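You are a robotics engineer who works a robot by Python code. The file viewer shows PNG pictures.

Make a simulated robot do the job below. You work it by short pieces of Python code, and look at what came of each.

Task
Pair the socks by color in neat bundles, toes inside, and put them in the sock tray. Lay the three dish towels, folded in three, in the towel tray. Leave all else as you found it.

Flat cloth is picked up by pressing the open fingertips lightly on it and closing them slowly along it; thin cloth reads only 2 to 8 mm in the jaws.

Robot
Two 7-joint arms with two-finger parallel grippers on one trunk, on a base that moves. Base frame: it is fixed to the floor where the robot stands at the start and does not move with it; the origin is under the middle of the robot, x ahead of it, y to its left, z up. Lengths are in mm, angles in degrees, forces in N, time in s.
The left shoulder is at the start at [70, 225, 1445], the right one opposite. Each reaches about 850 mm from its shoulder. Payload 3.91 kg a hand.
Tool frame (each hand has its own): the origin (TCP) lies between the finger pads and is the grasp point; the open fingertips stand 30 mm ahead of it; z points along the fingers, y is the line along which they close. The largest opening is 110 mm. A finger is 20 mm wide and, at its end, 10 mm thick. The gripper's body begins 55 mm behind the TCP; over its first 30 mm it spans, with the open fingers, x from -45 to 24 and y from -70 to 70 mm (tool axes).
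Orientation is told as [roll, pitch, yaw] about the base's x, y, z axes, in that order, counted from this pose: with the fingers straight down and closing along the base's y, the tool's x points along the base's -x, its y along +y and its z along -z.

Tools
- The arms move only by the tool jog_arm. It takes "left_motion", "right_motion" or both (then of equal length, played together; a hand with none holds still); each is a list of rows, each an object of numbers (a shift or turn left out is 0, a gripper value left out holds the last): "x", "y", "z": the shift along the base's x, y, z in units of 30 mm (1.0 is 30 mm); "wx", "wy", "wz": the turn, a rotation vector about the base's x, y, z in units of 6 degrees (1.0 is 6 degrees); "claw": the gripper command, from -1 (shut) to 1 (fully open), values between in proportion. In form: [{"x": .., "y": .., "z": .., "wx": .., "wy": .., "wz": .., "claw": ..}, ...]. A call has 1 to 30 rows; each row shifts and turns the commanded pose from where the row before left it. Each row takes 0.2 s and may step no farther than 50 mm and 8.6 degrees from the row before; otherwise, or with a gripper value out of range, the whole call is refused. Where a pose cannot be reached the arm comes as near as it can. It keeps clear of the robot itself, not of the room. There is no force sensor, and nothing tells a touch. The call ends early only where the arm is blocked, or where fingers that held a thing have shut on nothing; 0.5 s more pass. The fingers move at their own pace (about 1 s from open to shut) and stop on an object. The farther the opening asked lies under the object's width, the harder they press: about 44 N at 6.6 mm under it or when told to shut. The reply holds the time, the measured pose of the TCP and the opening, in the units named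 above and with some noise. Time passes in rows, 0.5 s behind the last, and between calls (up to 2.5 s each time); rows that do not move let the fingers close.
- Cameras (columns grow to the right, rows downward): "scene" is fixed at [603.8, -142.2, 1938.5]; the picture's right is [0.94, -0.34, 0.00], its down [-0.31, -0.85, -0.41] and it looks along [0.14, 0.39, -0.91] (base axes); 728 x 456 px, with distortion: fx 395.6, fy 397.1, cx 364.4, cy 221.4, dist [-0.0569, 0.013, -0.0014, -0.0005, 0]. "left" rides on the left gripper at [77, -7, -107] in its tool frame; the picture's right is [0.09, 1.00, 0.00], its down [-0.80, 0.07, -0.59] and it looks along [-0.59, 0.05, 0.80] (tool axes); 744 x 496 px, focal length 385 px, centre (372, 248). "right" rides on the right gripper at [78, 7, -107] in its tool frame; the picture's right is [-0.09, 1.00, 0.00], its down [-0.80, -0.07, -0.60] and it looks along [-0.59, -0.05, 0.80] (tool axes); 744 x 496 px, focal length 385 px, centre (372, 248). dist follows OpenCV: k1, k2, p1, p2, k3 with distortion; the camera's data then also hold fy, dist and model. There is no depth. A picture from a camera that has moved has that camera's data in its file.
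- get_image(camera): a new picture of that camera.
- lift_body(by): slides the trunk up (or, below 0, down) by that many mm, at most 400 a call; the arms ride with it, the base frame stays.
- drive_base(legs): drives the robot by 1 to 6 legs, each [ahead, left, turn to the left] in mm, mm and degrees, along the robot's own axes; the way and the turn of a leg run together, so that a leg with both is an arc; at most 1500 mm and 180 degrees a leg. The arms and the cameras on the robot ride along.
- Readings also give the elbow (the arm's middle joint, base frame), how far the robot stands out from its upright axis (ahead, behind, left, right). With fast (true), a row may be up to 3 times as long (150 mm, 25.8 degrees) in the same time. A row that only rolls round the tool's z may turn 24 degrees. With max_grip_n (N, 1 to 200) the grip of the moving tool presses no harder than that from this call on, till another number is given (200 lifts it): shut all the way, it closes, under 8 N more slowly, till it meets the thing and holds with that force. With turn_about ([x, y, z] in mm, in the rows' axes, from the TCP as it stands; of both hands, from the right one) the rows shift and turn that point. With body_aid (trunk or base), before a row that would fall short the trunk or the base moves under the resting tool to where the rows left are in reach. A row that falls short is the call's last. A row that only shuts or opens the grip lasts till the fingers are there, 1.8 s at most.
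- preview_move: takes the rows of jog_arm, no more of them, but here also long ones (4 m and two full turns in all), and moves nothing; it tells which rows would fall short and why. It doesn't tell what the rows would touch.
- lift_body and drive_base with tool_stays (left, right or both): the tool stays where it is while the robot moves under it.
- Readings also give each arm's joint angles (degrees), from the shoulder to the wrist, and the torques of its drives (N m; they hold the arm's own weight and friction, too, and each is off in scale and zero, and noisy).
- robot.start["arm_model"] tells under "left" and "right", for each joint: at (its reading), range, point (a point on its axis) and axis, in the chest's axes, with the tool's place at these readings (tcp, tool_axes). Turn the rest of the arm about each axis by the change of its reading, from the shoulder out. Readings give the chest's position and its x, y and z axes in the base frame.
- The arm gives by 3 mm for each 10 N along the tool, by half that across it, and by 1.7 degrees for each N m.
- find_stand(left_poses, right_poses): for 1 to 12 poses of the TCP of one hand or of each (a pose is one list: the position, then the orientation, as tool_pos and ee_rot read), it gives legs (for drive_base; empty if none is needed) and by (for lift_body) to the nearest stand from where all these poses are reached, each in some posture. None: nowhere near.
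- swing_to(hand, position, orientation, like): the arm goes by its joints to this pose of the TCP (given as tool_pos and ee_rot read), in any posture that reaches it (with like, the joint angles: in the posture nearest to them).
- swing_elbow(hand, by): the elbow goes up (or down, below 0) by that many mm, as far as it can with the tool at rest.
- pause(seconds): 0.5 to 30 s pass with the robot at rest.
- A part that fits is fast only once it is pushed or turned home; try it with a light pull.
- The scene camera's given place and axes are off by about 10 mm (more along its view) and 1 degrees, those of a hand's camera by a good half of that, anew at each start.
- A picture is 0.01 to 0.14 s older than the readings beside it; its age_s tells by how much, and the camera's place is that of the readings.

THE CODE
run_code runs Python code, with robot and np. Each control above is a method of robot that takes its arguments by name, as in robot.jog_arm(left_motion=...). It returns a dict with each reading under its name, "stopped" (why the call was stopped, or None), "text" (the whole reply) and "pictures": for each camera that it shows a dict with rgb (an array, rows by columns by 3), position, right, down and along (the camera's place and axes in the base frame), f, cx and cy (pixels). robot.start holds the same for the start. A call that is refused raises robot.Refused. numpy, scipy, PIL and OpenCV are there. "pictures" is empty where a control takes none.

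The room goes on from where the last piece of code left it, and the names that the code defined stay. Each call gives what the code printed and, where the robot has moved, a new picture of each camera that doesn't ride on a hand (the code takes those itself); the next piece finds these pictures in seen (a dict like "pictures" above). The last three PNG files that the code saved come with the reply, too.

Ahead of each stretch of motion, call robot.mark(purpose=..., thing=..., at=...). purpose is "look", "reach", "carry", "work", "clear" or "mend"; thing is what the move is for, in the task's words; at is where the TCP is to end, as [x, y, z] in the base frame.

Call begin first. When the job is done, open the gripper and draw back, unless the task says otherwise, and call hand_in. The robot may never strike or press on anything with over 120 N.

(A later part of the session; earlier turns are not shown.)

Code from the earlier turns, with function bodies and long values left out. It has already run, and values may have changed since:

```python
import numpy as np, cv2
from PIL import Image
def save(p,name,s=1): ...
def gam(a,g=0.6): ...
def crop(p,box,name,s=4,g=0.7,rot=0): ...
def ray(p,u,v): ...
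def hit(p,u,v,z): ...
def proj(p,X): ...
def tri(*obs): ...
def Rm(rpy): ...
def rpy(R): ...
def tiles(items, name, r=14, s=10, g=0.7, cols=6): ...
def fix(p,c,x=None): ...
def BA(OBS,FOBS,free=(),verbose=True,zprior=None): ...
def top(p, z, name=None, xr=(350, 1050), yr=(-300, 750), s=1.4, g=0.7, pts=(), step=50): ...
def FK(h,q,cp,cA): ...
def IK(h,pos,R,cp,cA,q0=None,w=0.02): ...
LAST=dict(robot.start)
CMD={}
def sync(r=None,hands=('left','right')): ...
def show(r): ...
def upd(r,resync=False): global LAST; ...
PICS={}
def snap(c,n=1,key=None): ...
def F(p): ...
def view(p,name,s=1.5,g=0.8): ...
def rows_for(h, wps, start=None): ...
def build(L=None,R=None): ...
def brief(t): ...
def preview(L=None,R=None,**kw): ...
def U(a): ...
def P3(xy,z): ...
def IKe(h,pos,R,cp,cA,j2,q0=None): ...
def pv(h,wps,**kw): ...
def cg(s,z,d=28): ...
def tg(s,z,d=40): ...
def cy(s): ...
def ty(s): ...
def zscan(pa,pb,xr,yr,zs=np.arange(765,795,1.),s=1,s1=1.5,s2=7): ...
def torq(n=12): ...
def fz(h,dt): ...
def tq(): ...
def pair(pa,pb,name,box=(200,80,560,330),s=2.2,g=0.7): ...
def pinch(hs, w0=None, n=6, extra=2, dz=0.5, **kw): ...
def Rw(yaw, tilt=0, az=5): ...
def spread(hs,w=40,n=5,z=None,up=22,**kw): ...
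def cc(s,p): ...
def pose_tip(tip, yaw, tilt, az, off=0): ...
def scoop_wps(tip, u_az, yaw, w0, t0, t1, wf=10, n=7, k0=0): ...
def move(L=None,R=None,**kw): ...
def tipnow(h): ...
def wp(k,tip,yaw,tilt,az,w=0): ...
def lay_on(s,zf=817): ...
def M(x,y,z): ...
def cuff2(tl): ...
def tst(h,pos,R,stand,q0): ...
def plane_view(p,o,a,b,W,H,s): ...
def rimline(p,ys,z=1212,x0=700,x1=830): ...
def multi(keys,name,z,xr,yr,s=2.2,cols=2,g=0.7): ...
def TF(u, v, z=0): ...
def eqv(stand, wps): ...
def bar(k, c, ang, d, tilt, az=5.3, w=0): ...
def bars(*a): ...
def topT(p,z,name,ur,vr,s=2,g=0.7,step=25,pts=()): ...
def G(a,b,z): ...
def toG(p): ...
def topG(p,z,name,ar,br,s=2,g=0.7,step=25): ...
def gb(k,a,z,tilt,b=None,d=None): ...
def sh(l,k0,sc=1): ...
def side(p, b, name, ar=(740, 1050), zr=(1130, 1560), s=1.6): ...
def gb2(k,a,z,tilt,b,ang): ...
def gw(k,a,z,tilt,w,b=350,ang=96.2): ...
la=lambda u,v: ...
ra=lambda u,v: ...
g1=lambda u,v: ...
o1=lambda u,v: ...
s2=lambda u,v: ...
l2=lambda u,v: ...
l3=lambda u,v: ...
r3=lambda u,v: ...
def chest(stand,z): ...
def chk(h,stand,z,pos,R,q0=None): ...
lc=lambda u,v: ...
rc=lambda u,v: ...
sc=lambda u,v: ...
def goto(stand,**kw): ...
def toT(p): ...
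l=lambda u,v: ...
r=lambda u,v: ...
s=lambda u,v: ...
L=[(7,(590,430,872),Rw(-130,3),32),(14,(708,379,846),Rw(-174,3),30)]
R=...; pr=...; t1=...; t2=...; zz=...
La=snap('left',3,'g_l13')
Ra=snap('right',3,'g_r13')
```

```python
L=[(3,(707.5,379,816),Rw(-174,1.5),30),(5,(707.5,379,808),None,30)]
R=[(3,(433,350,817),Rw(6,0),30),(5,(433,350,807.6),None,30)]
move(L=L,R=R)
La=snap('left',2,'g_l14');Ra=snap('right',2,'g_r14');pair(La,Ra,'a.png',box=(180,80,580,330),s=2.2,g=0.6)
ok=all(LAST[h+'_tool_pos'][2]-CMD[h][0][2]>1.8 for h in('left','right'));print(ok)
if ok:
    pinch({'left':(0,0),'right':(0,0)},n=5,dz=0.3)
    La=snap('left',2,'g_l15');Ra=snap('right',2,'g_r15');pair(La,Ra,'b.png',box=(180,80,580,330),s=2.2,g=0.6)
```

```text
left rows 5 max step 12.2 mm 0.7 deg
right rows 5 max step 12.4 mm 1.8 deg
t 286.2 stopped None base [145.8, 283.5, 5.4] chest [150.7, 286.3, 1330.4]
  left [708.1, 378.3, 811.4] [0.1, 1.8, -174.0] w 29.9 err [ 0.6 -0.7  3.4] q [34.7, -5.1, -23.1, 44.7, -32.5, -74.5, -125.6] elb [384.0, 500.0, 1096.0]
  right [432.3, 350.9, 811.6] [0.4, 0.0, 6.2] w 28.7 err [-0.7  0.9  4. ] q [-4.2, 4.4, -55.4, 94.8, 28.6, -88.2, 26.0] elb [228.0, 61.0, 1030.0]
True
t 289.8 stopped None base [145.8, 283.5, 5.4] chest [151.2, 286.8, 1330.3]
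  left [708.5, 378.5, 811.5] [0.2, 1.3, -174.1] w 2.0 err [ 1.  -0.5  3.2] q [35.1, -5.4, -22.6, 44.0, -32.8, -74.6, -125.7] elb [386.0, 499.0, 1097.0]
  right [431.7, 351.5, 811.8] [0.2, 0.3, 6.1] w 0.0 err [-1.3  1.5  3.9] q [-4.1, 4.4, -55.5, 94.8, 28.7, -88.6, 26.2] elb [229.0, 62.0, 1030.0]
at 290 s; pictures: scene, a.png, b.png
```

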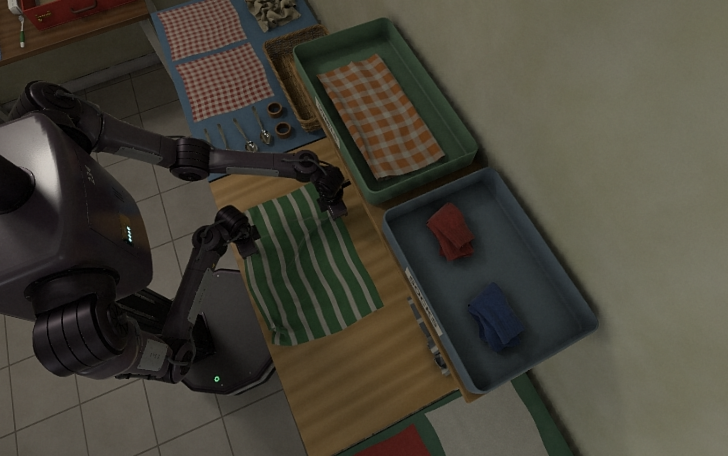

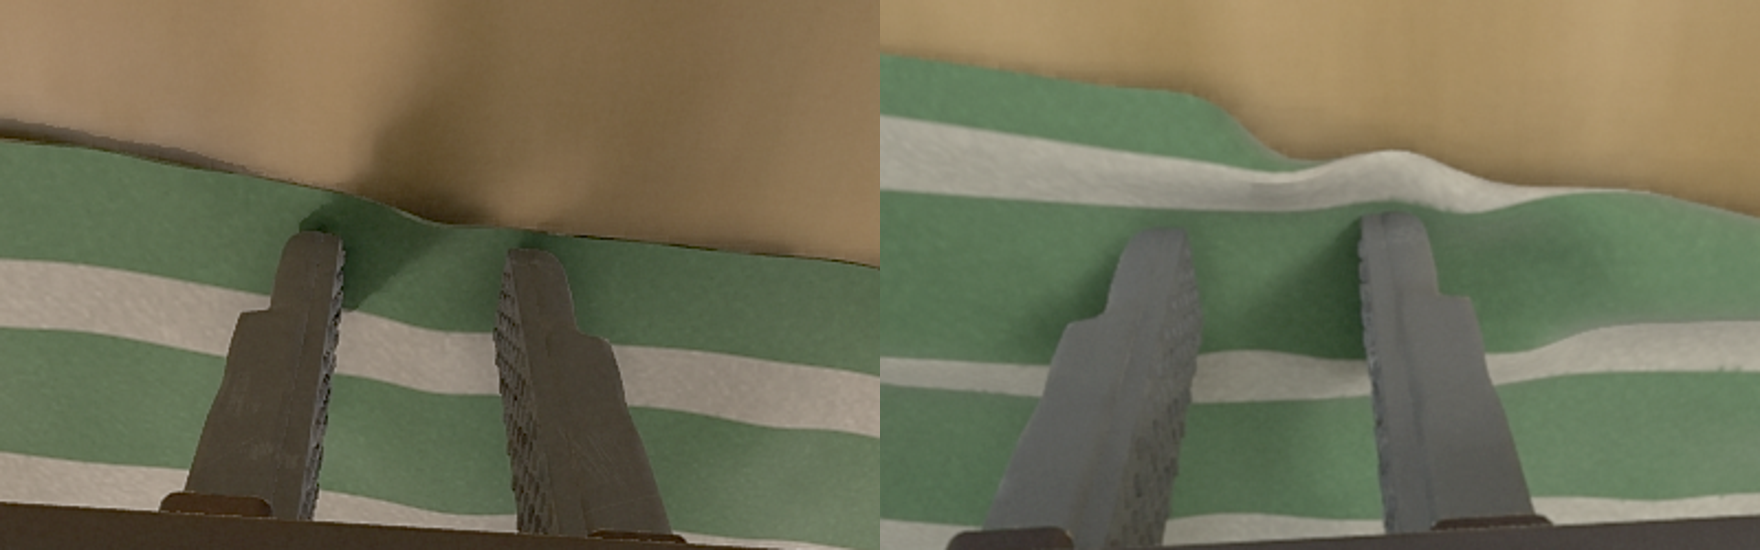

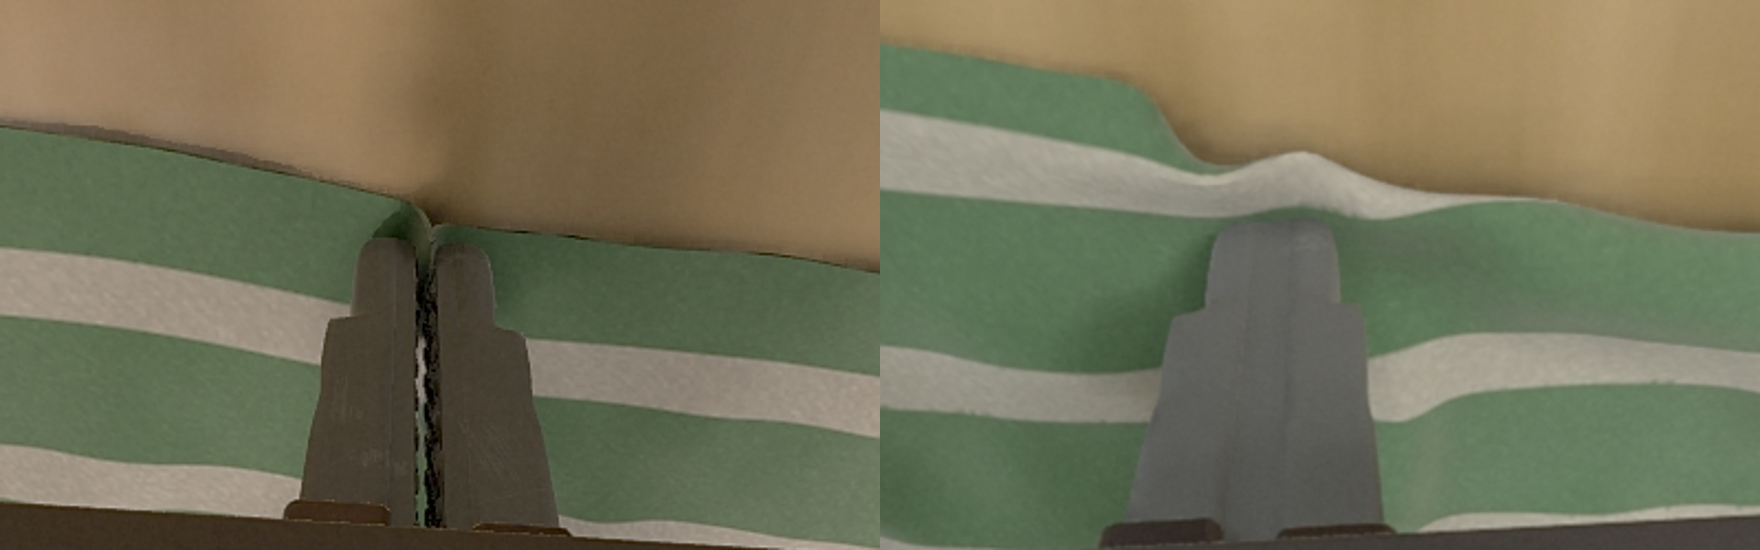

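```python
Sg=snap('scene',6,'Sg4');multi(['g_r13','g_r14','g_r15','Sg4'],'a.png',781.5,(385,530),(230,530),s=3,cols=2,g=0.6)
```

```text
at 290 s; pictures: a.png
```

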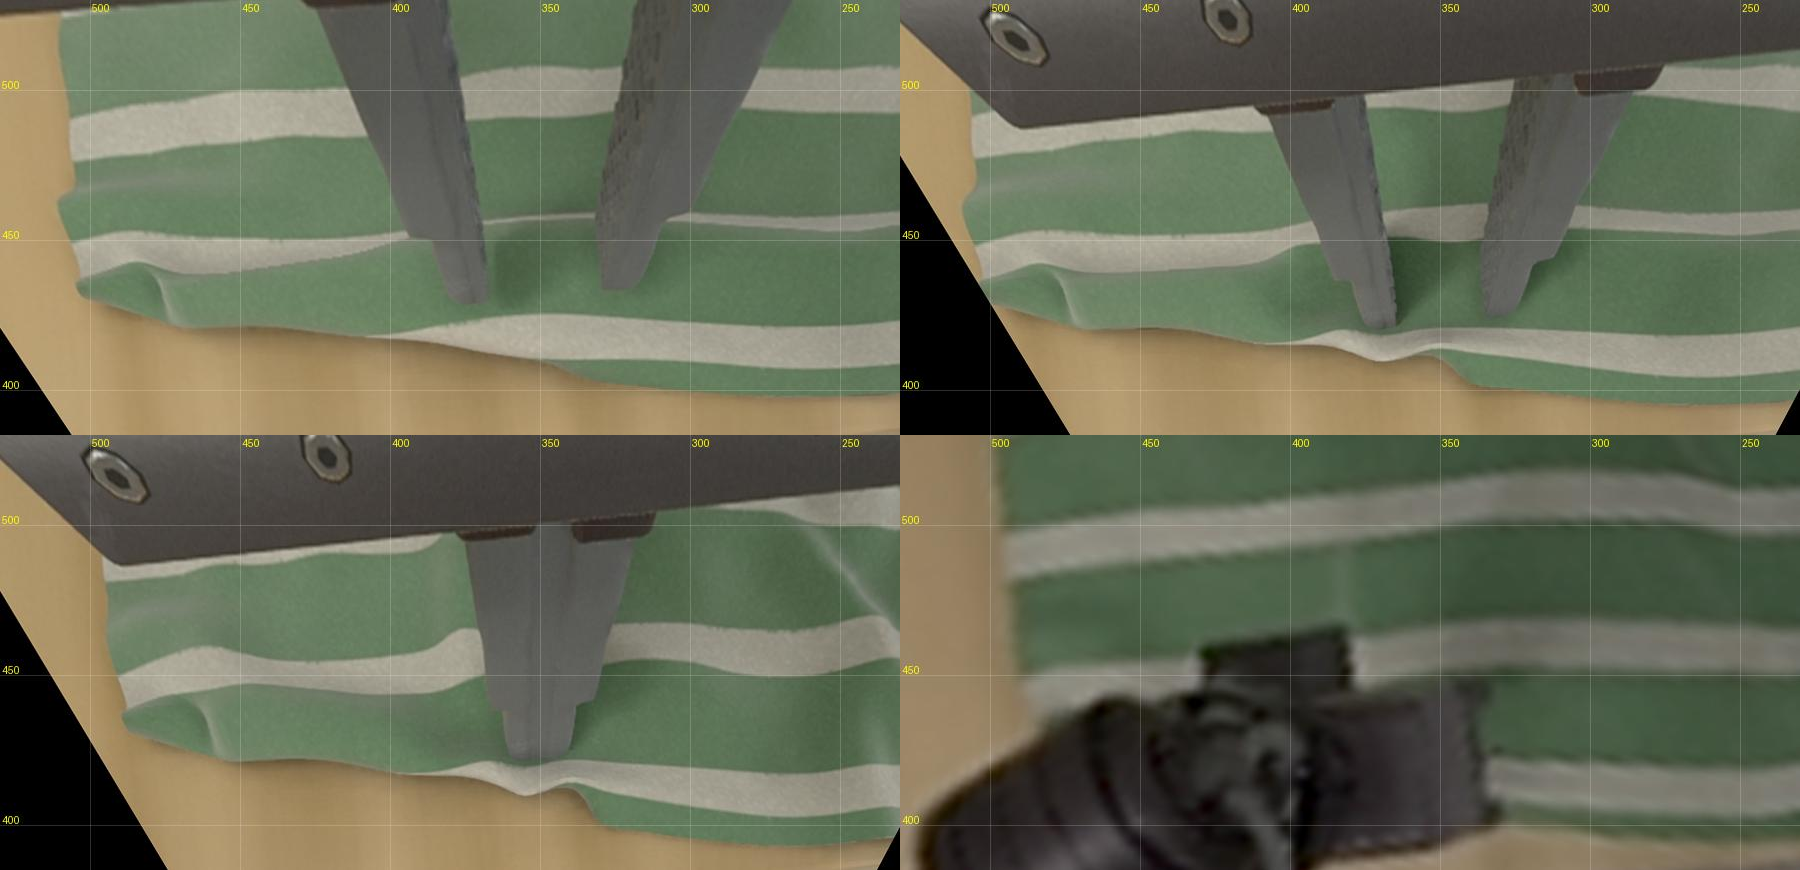

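```python
robot.mark(purpose='mend',thing='green dish towel',at=[444,336,809])
Rr=Rm([0.7,0,6])
move(R=[(1,(434,349,818),None,6),(4,(444,336,822),Rr,33),(5,(444.5,335.8,818),Rr,33),(7,(444.5,335.8,807.2),Rr,33)])
Ra=snap('right',2,'g_r16')
ok=LAST['right_tool_pos'][2]-CMD['right'][0][2]>1.8;print(ok)
if ok: pinch({'right':(0,0)},n=6,dz=0.3)
Rb=snap('right',2,'g_r17');pair(Ra,Rb,'b.png',box=(180,80,580,330),s=2.2,g=0.6)
```

```text
right rows 7 max step 10.2 mm 0.3 deg
t 291.4 stopped None base [145.8, 283.5, 5.4] chest [151.2, 286.7, 1330.5]
  left [708.4, 378.4, 811.5] [0.2, 1.4, -174.1] w 2.0 err [ 0.9 -0.6  3.2] q [35.0, -5.3, -22.6, 44.0, -32.8, -74.6, -125.7] elb [386.0, 499.0, 1097.0]
  right [443.3, 336.2, 811.3] [0.7, 0.2, 6.1] w 33.1 err [-1.2  0.4  4.1] q [-5.6, 4.8, -51.6, 96.0, 27.5, -88.0, 23.4] elb [223.0, 58.0, 1031.0]
True
t 294.8 stopped None base [145.8, 283.5, 5.4] chest [151.2, 286.5, 1330.3]
  left [708.5, 378.4, 811.5] [0.2, 1.3, -174.1] w 2.0 err [ 1.  -0.6  3.2] q [35.1, -5.4, -22.6, 43.9, -32.8, -74.6, -125.8] elb [386.0, 499.0, 1097.0]
  right [444.2, 336.6, 811.3] [0.9, 0.0, 5.9] w 2.0 err [-0.3  0.8  3.8] q [-5.7, 4.7, -51.4, 96.1, 27.6, -87.7, 23.4] elb [222.1, 58.0, 1030.0]
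at 295 s; pictures: scene, b.png
```

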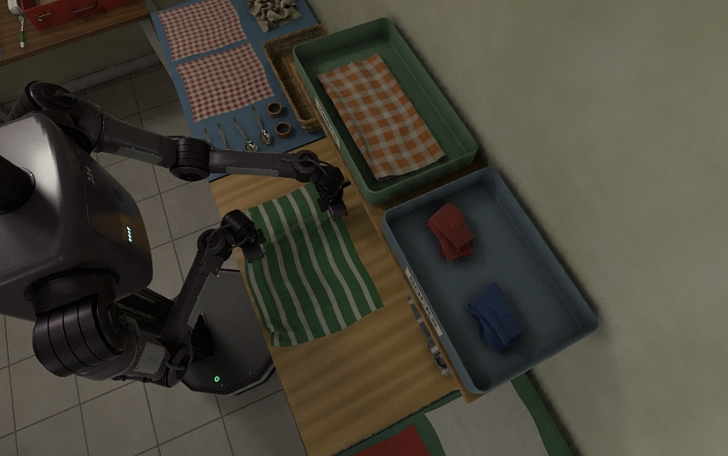

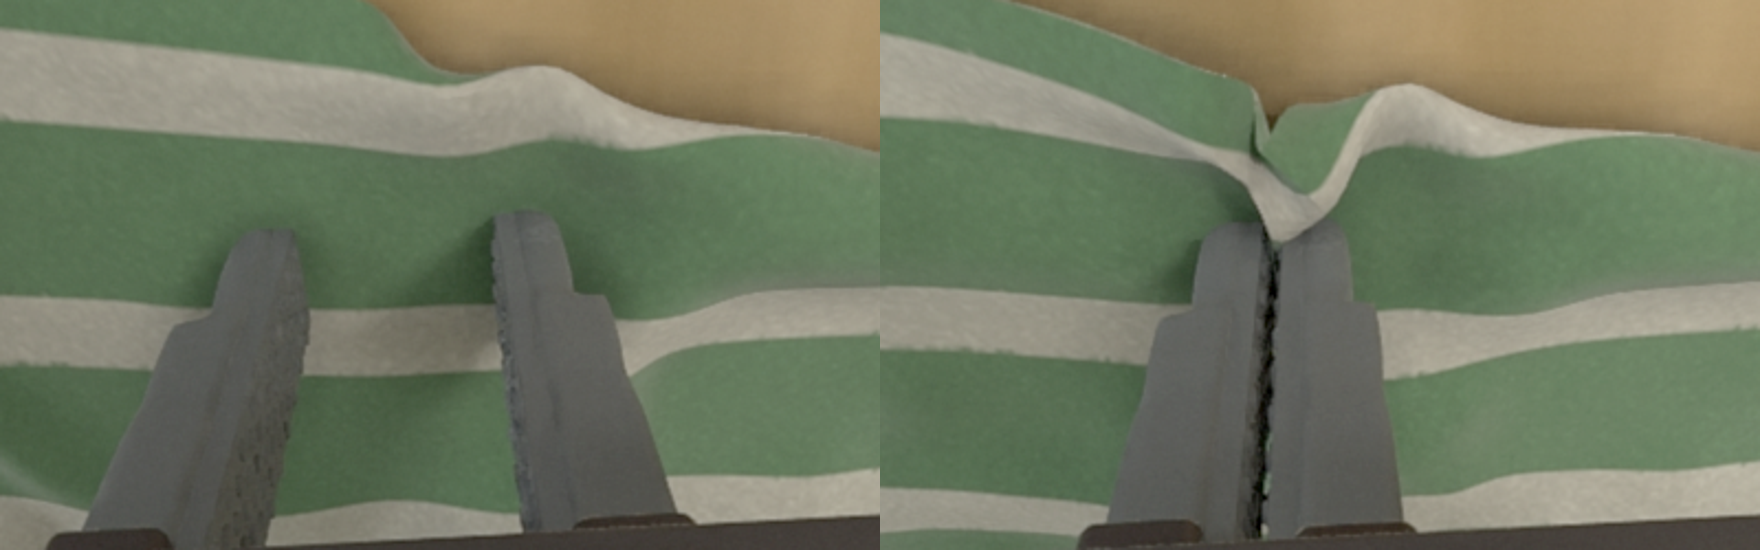

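```python
DD=271;BC=366
B=bars((3,(566,356,815),15,DD,4),(8,(552,362,895),39,DD,14),(13,(548,368,960),68,DD,22),(18,TF(565,178,1005),95.3,DD,28))
pr=preview(**B)
if 'every row' in pr['text']:
    robot.mark(purpose='work',thing='green dish towel',at=list(B['L'][-1][1]))
    r=move(**B)
    if not r['stopped']:
        upd(robot.lift_body(by=112),True)
    La=snap('left',2,'g_l18');Ra=snap('right',2,'g_r18');Sg=snap('scene',3)
    pair(La,Ra,'a.png',box=(100,0,644,380),s=1.6,g=0.65);crop(Sg,(170,70,400,300),'b.png',4.5,0.6)
```

```text
left rows 18 max step 23.2 mm 6.6 deg
right rows 18 max step 19.5 mm 6.6 deg
preview: right hand would fall short: row 11, 12, 13, 14, 15, 16, 17, 18 (row 11: the arm would meet the robot's body; short by 9.0 mm and 3.0 degrees; another posture of the arm reaches the last pose; with body_aid the robot looks for a place from which the rows are in reach)
at 295 s; pictures: scene
```

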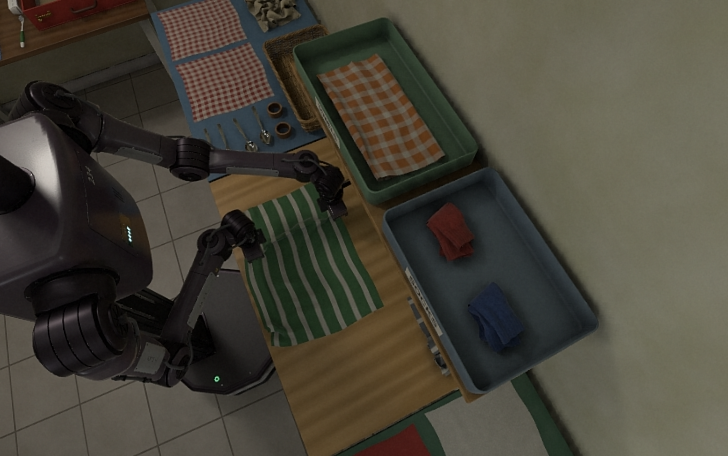

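```python
for t,z2,z3,dy in((5,885,945,-10),(9,880,935,-20),(12,870,925,-30)):
    B=bars((3,(566,354,815),15,DD,5),(8,(556,358+dy/2,z2),40,DD,14+t),(13,(556,366+dy,z3),70,DD,22+t),(18,TF(572,165,1005),95.3,DD,28+t/2))
    pr=preview(**B)
    if 'every row' in pr['text']: break
if 'every row' in pr['text']:
    robot.mark(purpose='work',thing='green dish towel',at=list(B['L'][-1][1]))
    r=move(**B)
    if not r['stopped']:
        upd(robot.lift_body(by=112),True)
    La=snap('left',2,'g_l18');Ra=snap('right',2,'g_r18');Sg=snap('scene',3)
    pair(La,Ra,'a.png',box=(100,0,644,380),s=1.6,g=0.65);crop(Sg,(170,70,400,300),'b.png',4.5,0.6)
```

```text
left rows 18 max step 20.7 mm 6.4 deg
right rows 18 max step 19.5 mm 6.4 deg
preview: every row is in reach
left rows 18 max step 20.7 mm 6.4 deg
right rows 18 max step 19.5 mm 6.4 deg
t 298.9 stopped None base [145.8, 283.5, 5.4] chest [150.9, 286.6, 1331.2]
  left [529.0, 497.9, 1031.9] [30.3, -0.1, -84.5] w 2.0 err [-0.1  0.1  1.1] q [-18.7, 14.9, -12.5, 139.6, -2.7, -88.8, -67.8] elb [116.0, 583.0, 1049.0]
  right [553.2, 227.6, 1031.2] [-30.8, 0.2, 95.4] w 1.7 err [-0.9 -0.4  0.4] q [2.8, 30.4, -42.3, 134.8, 8.5, -94.5, -48.3] elb [279.0, -68.0, 1067.0]
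t 300.9 stopped None base [145.8, 283.5, 5.4] chest [151.1, 286.6, 1442.4]
  left [529.0, 498.0, 1142.9] [30.2, 0.0, -84.7] w 2.0 err [0. 0. 0.] q [-18.7, 15.1, -12.7, 139.6, -2.2, -88.8, -68.2] elb [116.0, 583.0, 1161.0]
  right [553.1, 228.3, 1142.9] [-30.7, 0.2, 95.3] w 1.7 err [0. 0. 0.] q [2.7, 30.1, -42.1, 134.8, 8.1, -94.7, -48.0] elb [279.0, -67.0, 1177.0]
at 302 s; pictures: scene, a.png, b.png
```

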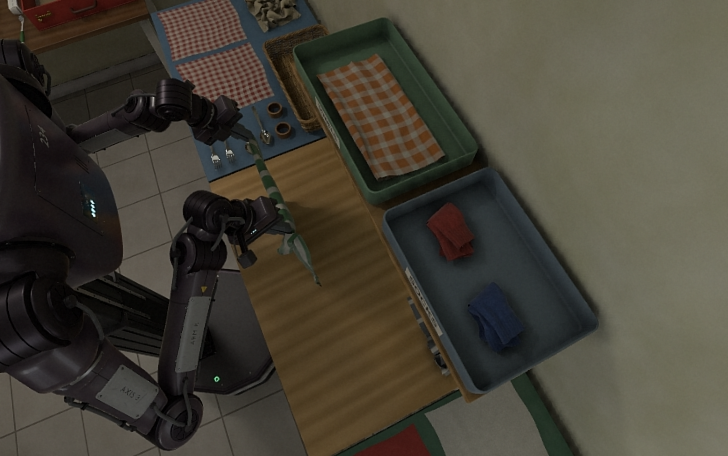

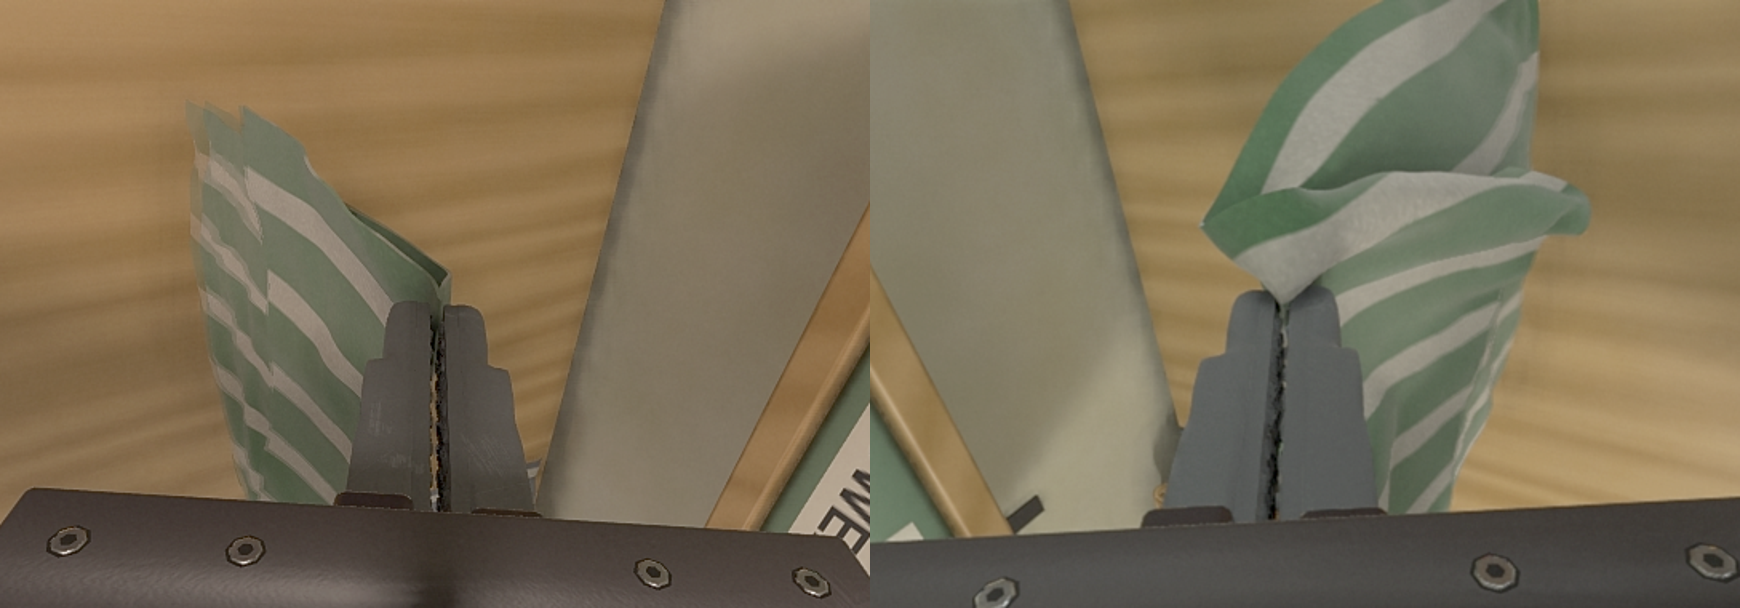

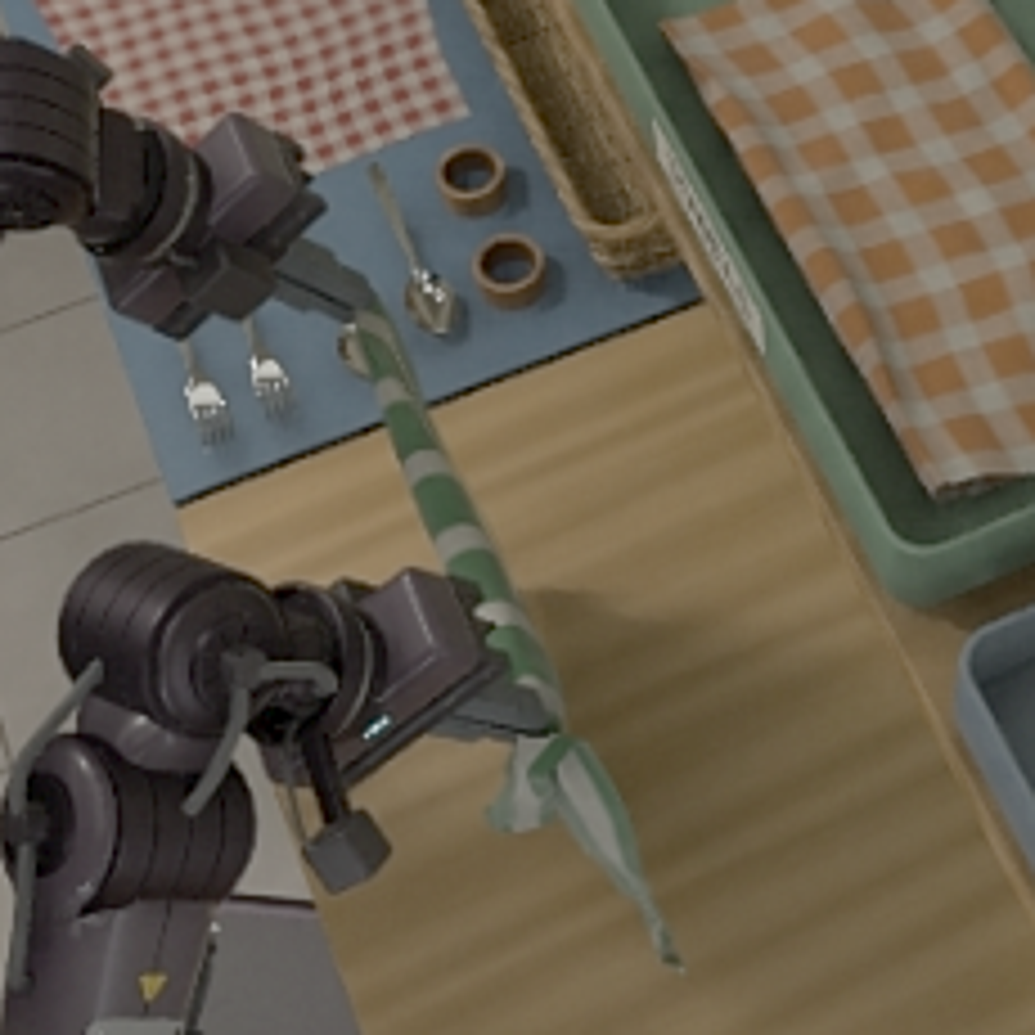

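```python
La=snap('left',1,'g_l18');Ra=snap('right',3,'g_r18');Sg=snap('scene',4)
crop(Ra,(280,0,600,330),'a.png',3.5,0.6);crop(La,(180,30,420,330),'b.png',3.5,0.6);crop(Sg,(260,200,340,300),'c.png',10,0.55)
print(toG(tipnow('left')),toG(tipnow('right')),tipnow('left')[2])
```

```text
[587.82951629 447.00685894] [587.13982322 176.14373334] 1116.971755941389
at 303 s; pictures: a.png, b.png, c.png
```

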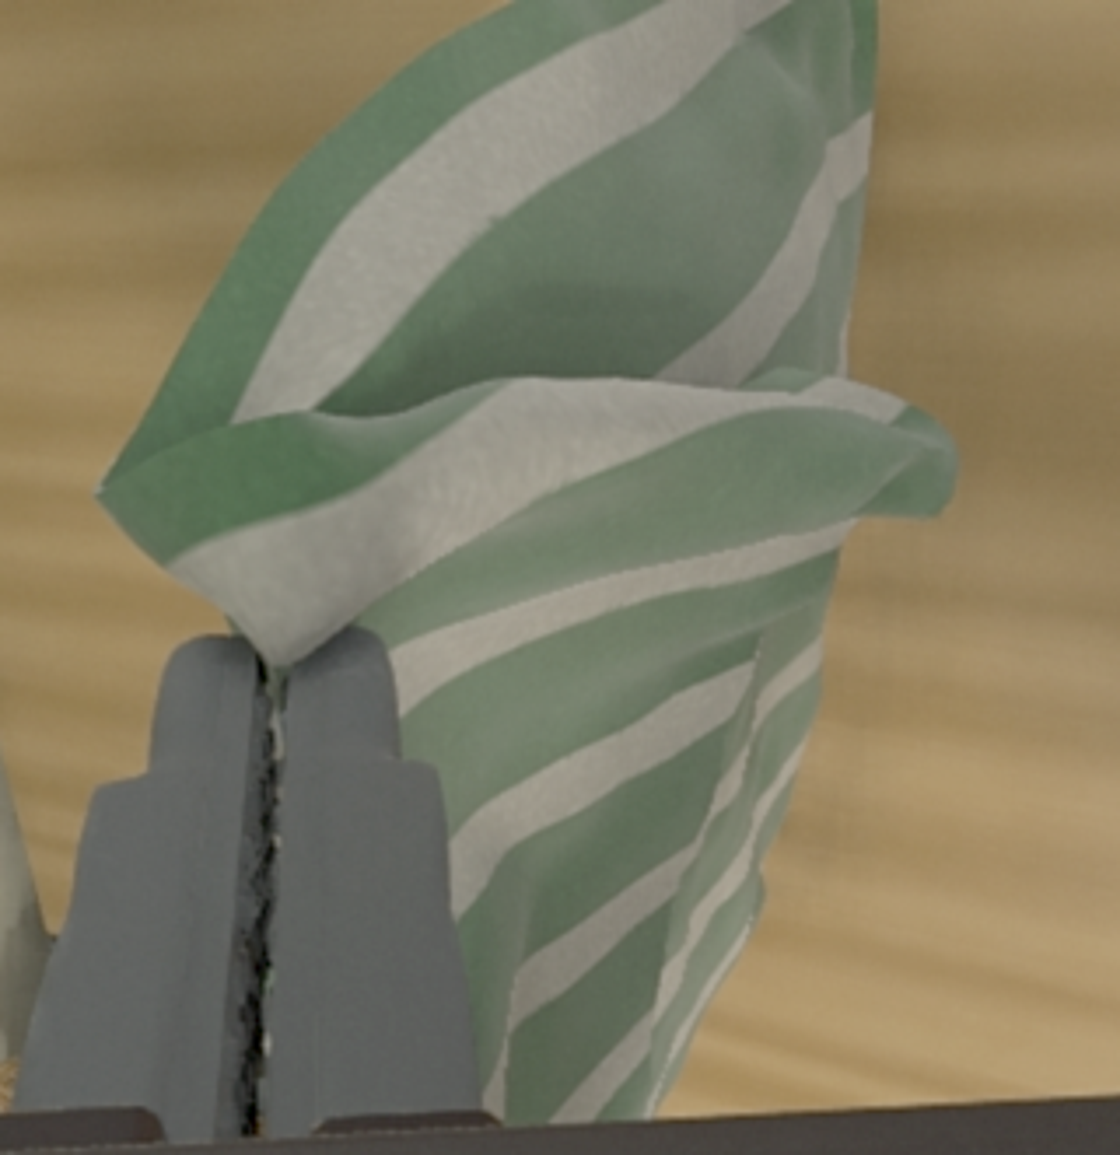

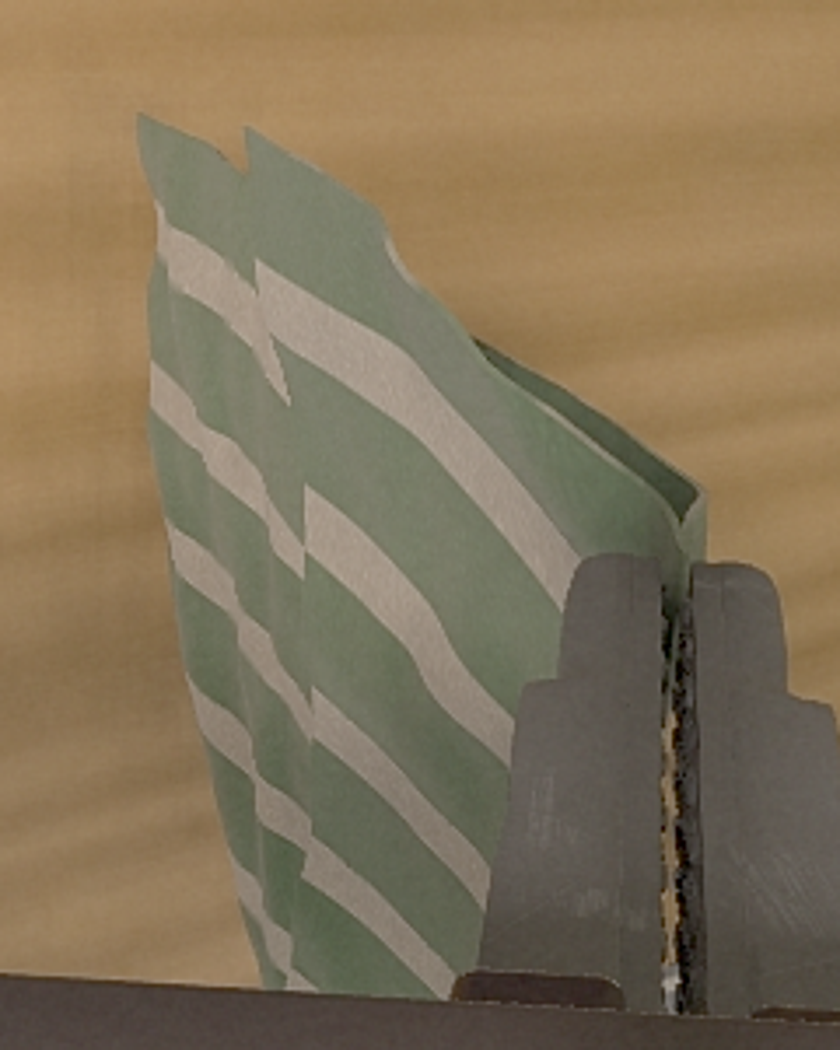

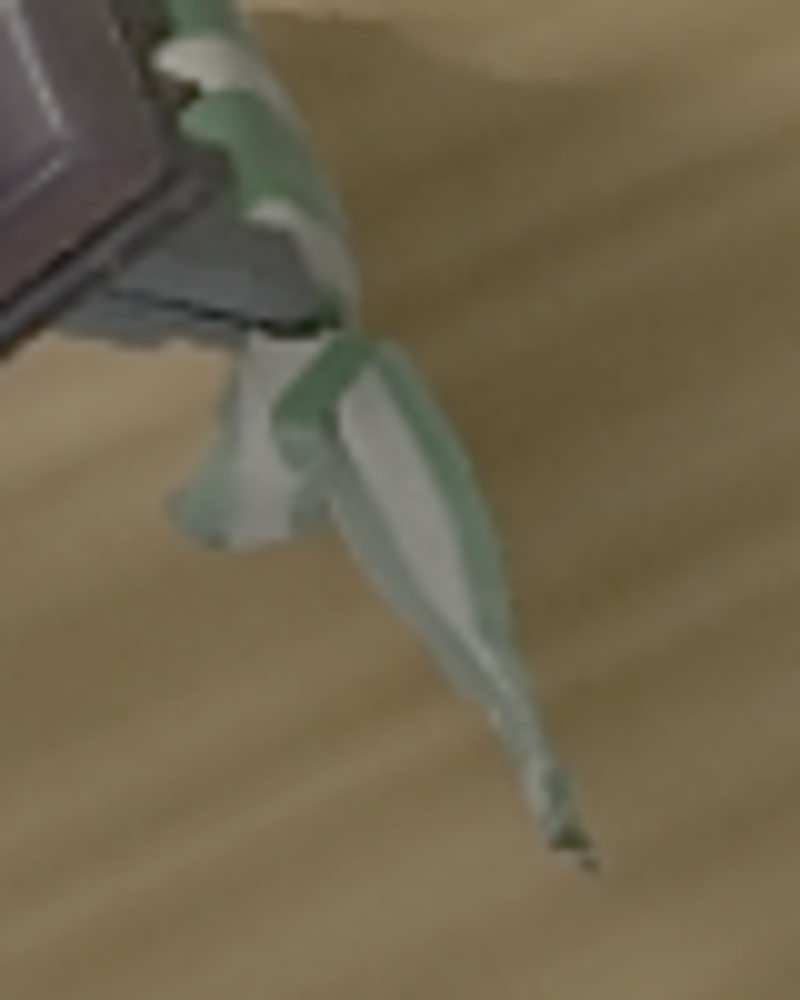

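```python
up=[gb(5,670,1195,38,330),gb(9,712,1325,51,355),gb(13,726,1462,66),gb(16,742,1545,74),gb(21,803,1540,71)]
B=bars(*sh(up,0,1.25))
pr=preview(**B)
if 'every row' in pr['text']:
    robot.mark(purpose='carry',thing='green dish towel',at=list(B['L'][-1][1]))
    r=move(**B)
    La=snap('left',1,'g_l19');Ra=snap('right',1,'g_r19');Sg=snap('scene',1,'Sg5')
    pair(La,Ra,'a.png',box=(0,0,744,496),s=1.2,g=0.65);view(Sg,'b.png',2,0.65)
```

```text
left rows 26 max step 28.9 mm 3.2 deg
right rows 26 max step 28.9 mm 3.2 deg
preview: every row is in reach
left rows 26 max step 28.9 mm 3.2 deg
right rows 26 max step 28.9 mm 3.2 deg
t 309.3 stopped None base [145.8, 283.5, 5.4] chest [154.7, 287.7, 1442.5]
  left [725.0, 570.7, 1549.5] [71.4, 0.2, -84.8] w 2.0 err [ 0.  -0.2 -0.3] q [50.2, -1.3, 2.1, 116.9, -4.3, -95.4, -88.5] elb [440.0, 533.0, 1266.0]
  right [750.6, 301.7, 1550.5] [-70.9, 0.1, 95.2] w 1.7 err [0.6 0.6 0.7] q [63.1, 4.9, -32.8, 107.2, -2.6, -97.8, -54.3] elb [514.0, 79.0, 1322.0]
at 310 s; pictures: scene, a.png, b.png
```

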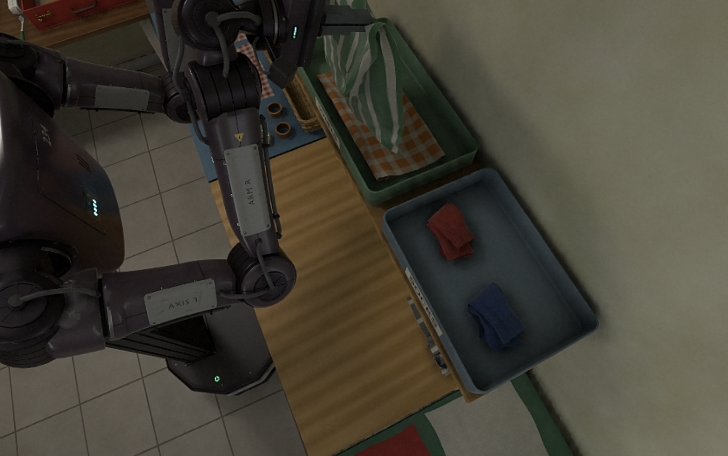

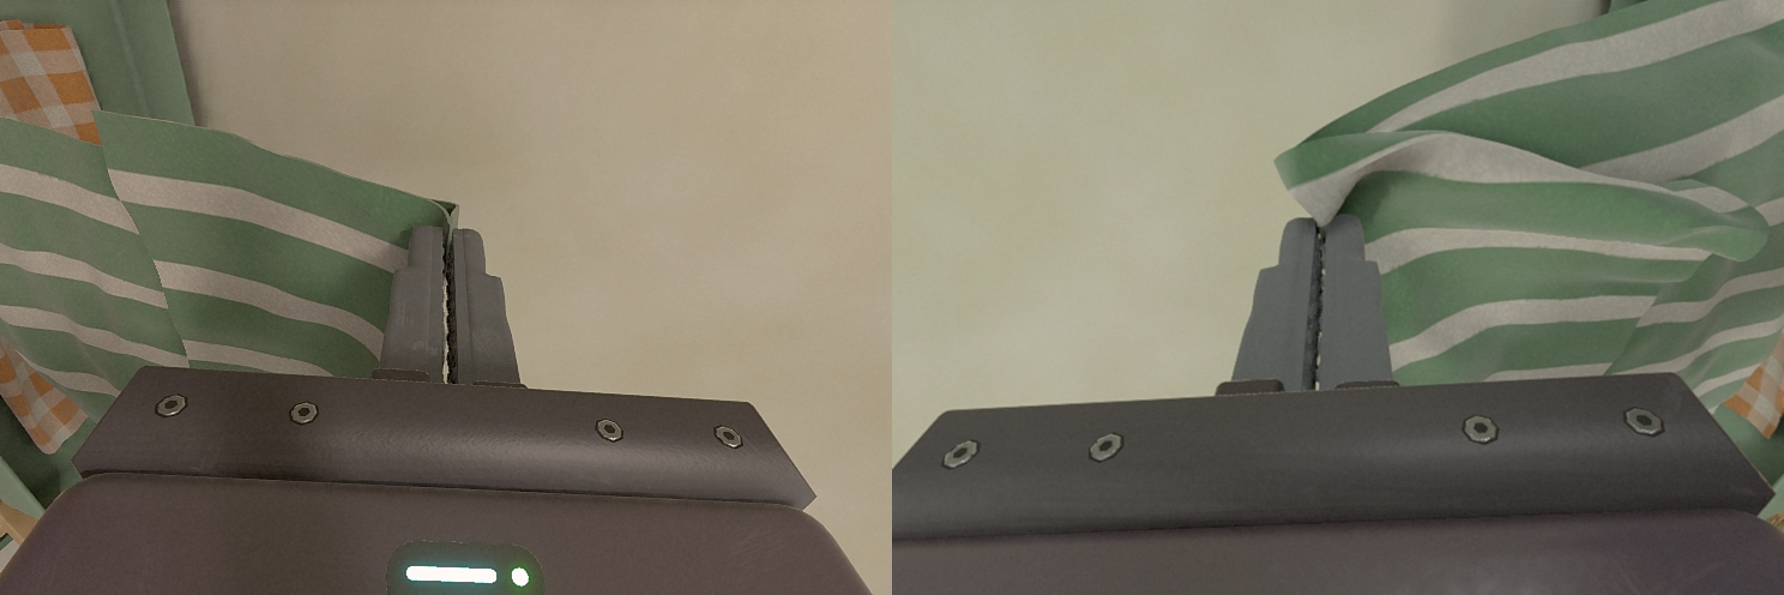

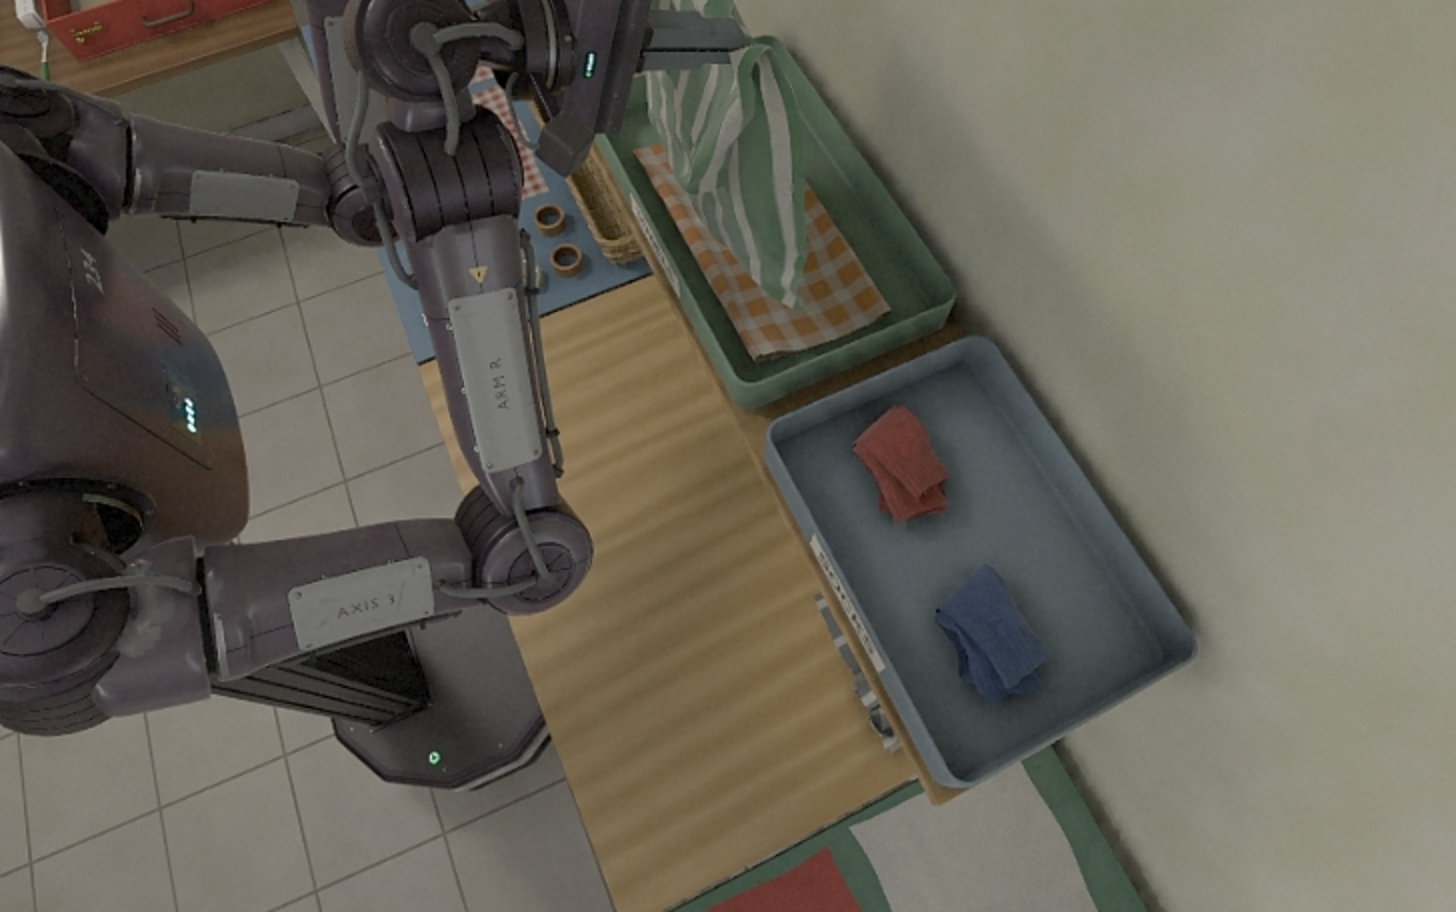

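```python
ims=[]
for i in range(4):
    Sg=snap('scene',1);ims.append(np.array(Image.fromarray(gam(Sg['rgb'],0.6)).crop((320,60,450,190)).resize((520,520),Image.BICUBIC)))
Image.fromarray(np.vstack([np.hstack(ims[:2]),np.hstack(ims[2:])])).save('a.png')
fs=F(Sg)
for z in(1210,1220,1230): print(z,toG(hit(fs,398,153.5,z)).round(),toG(hit(fs,360,122,z)).round())
topG(F(PICS['Sg0']),1161,'b.png',(750,1050),(120,600),s=2.6)
```

```text
1210 [864. 197.] [825. 306.]
1220 [861. 191.] [822. 299.]
1230 [857. 186.] [818. 292.]
at 310 s; pictures: a.png, b.png
```

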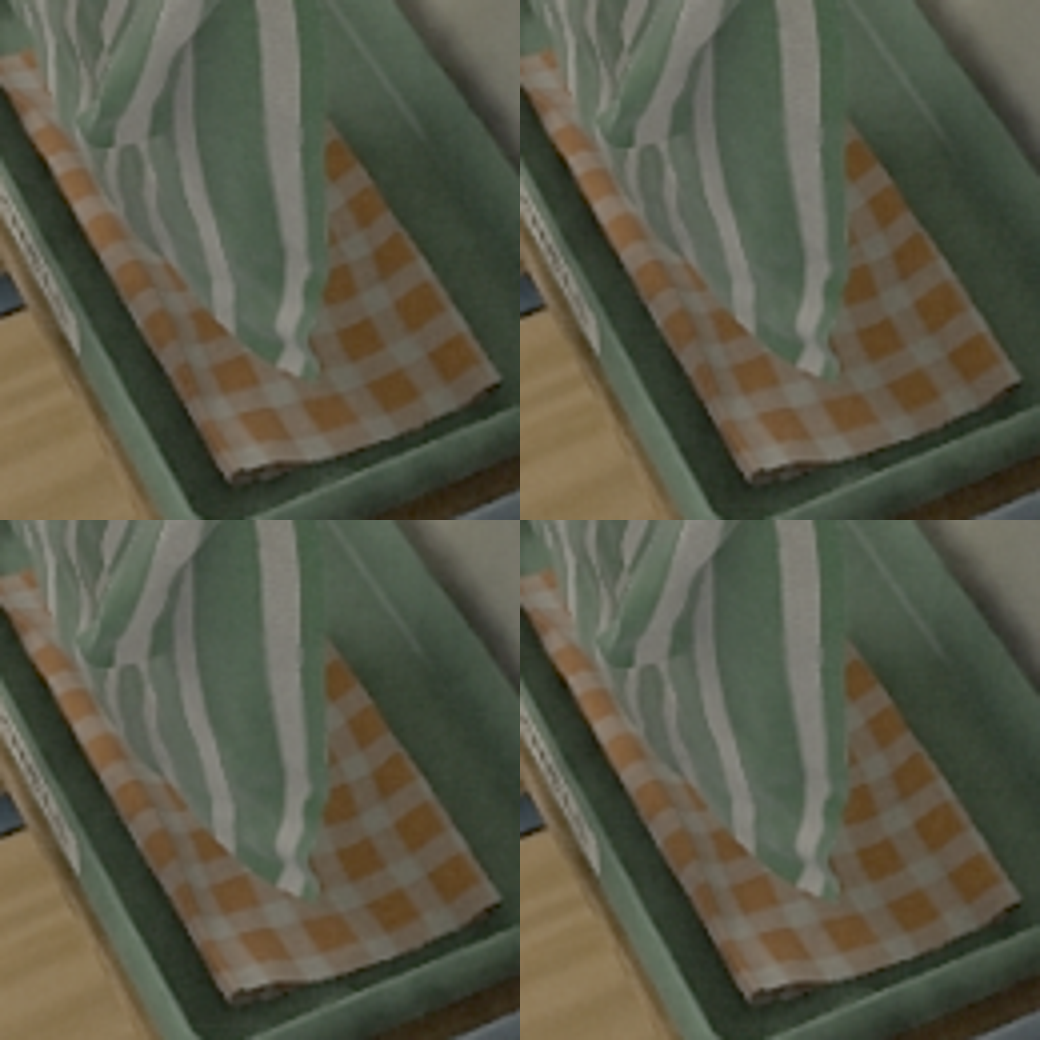

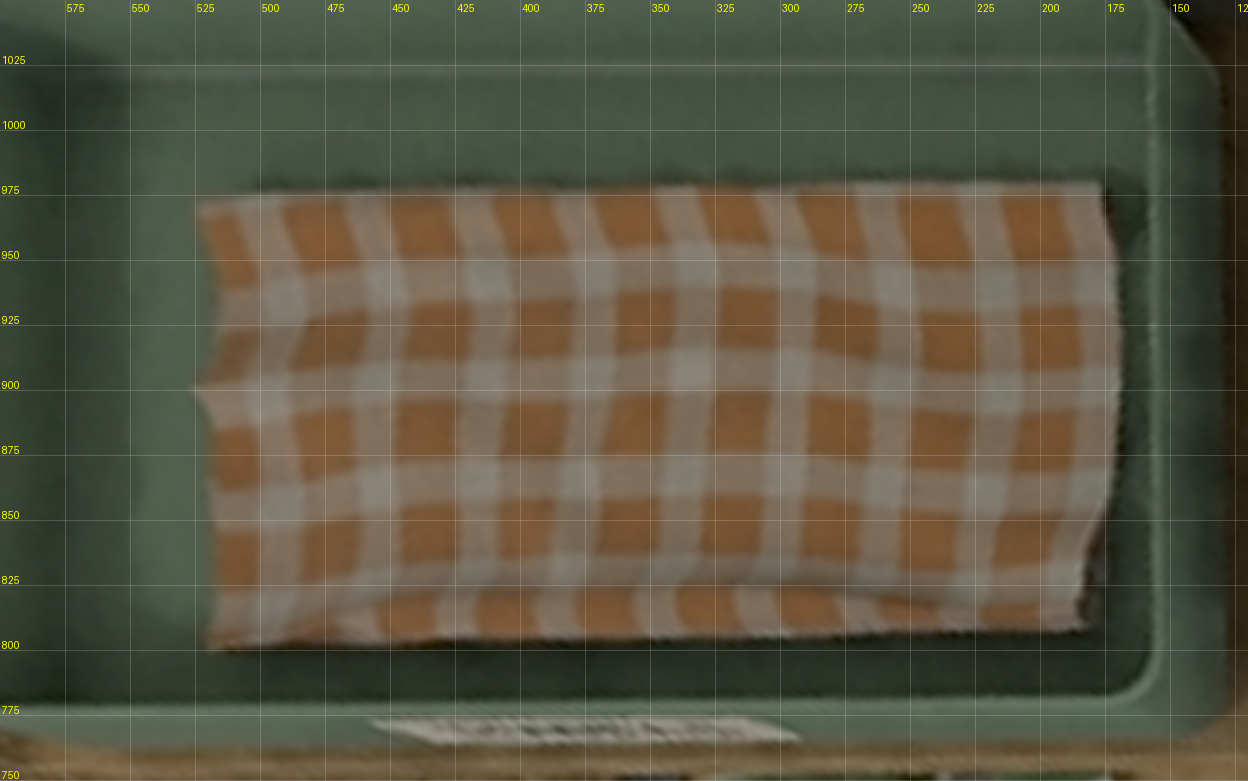

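```python
Z2=1162;BC=365
lay1=[gb(3,795,1491,68),gb(6,830,1473,66),gb(9,876,1434,62),gb(16,966,Z2+182,55)]
B=bars(*lay1)
pr=preview(**B)
if 'every row' in pr['text']:
    r=move(**B)
    La=snap('left',2,'g_l20');Ra=snap('right',2,'g_r20');Sg=snap('scene',3,'Sg6')
    pair(La,Ra,'a.png',box=(0,0,744,496),s=1.2,g=0.65);crop(Sg,(280,20,490,220),'b.png',5,0.6)
```

```text
left rows 16 max step 21.3 mm 1.5 deg
right rows 16 max step 21.3 mm 1.5 deg
preview: every row is in reach
left rows 16 max step 21.3 mm 1.5 deg
right rows 16 max step 21.3 mm 1.5 deg
t 314.8 stopped None base [145.8, 283.5, 5.4] chest [156.0, 288.0, 1442.9]
  left [890.8, 584.8, 1361.0] [55.5, 0.0, -84.9] w 2.0 err [-0.4 -0.5 -0.2] q [49.1, 0.4, 0.5, 79.8, -2.0, -73.1, -88.7] elb [436.0, 541.0, 1262.0]
  right [916.6, 315.1, 1362.1] [-55.0, 0.0, 95.6] w 1.7 err [ 0.4 -0.4  0.9] q [58.5, -1.0, -28.9, 70.0, -3.0, -73.1, -58.4] elb [501.0, 108.0, 1301.0]
at 315 s; pictures: scene, a.png, b.png
```

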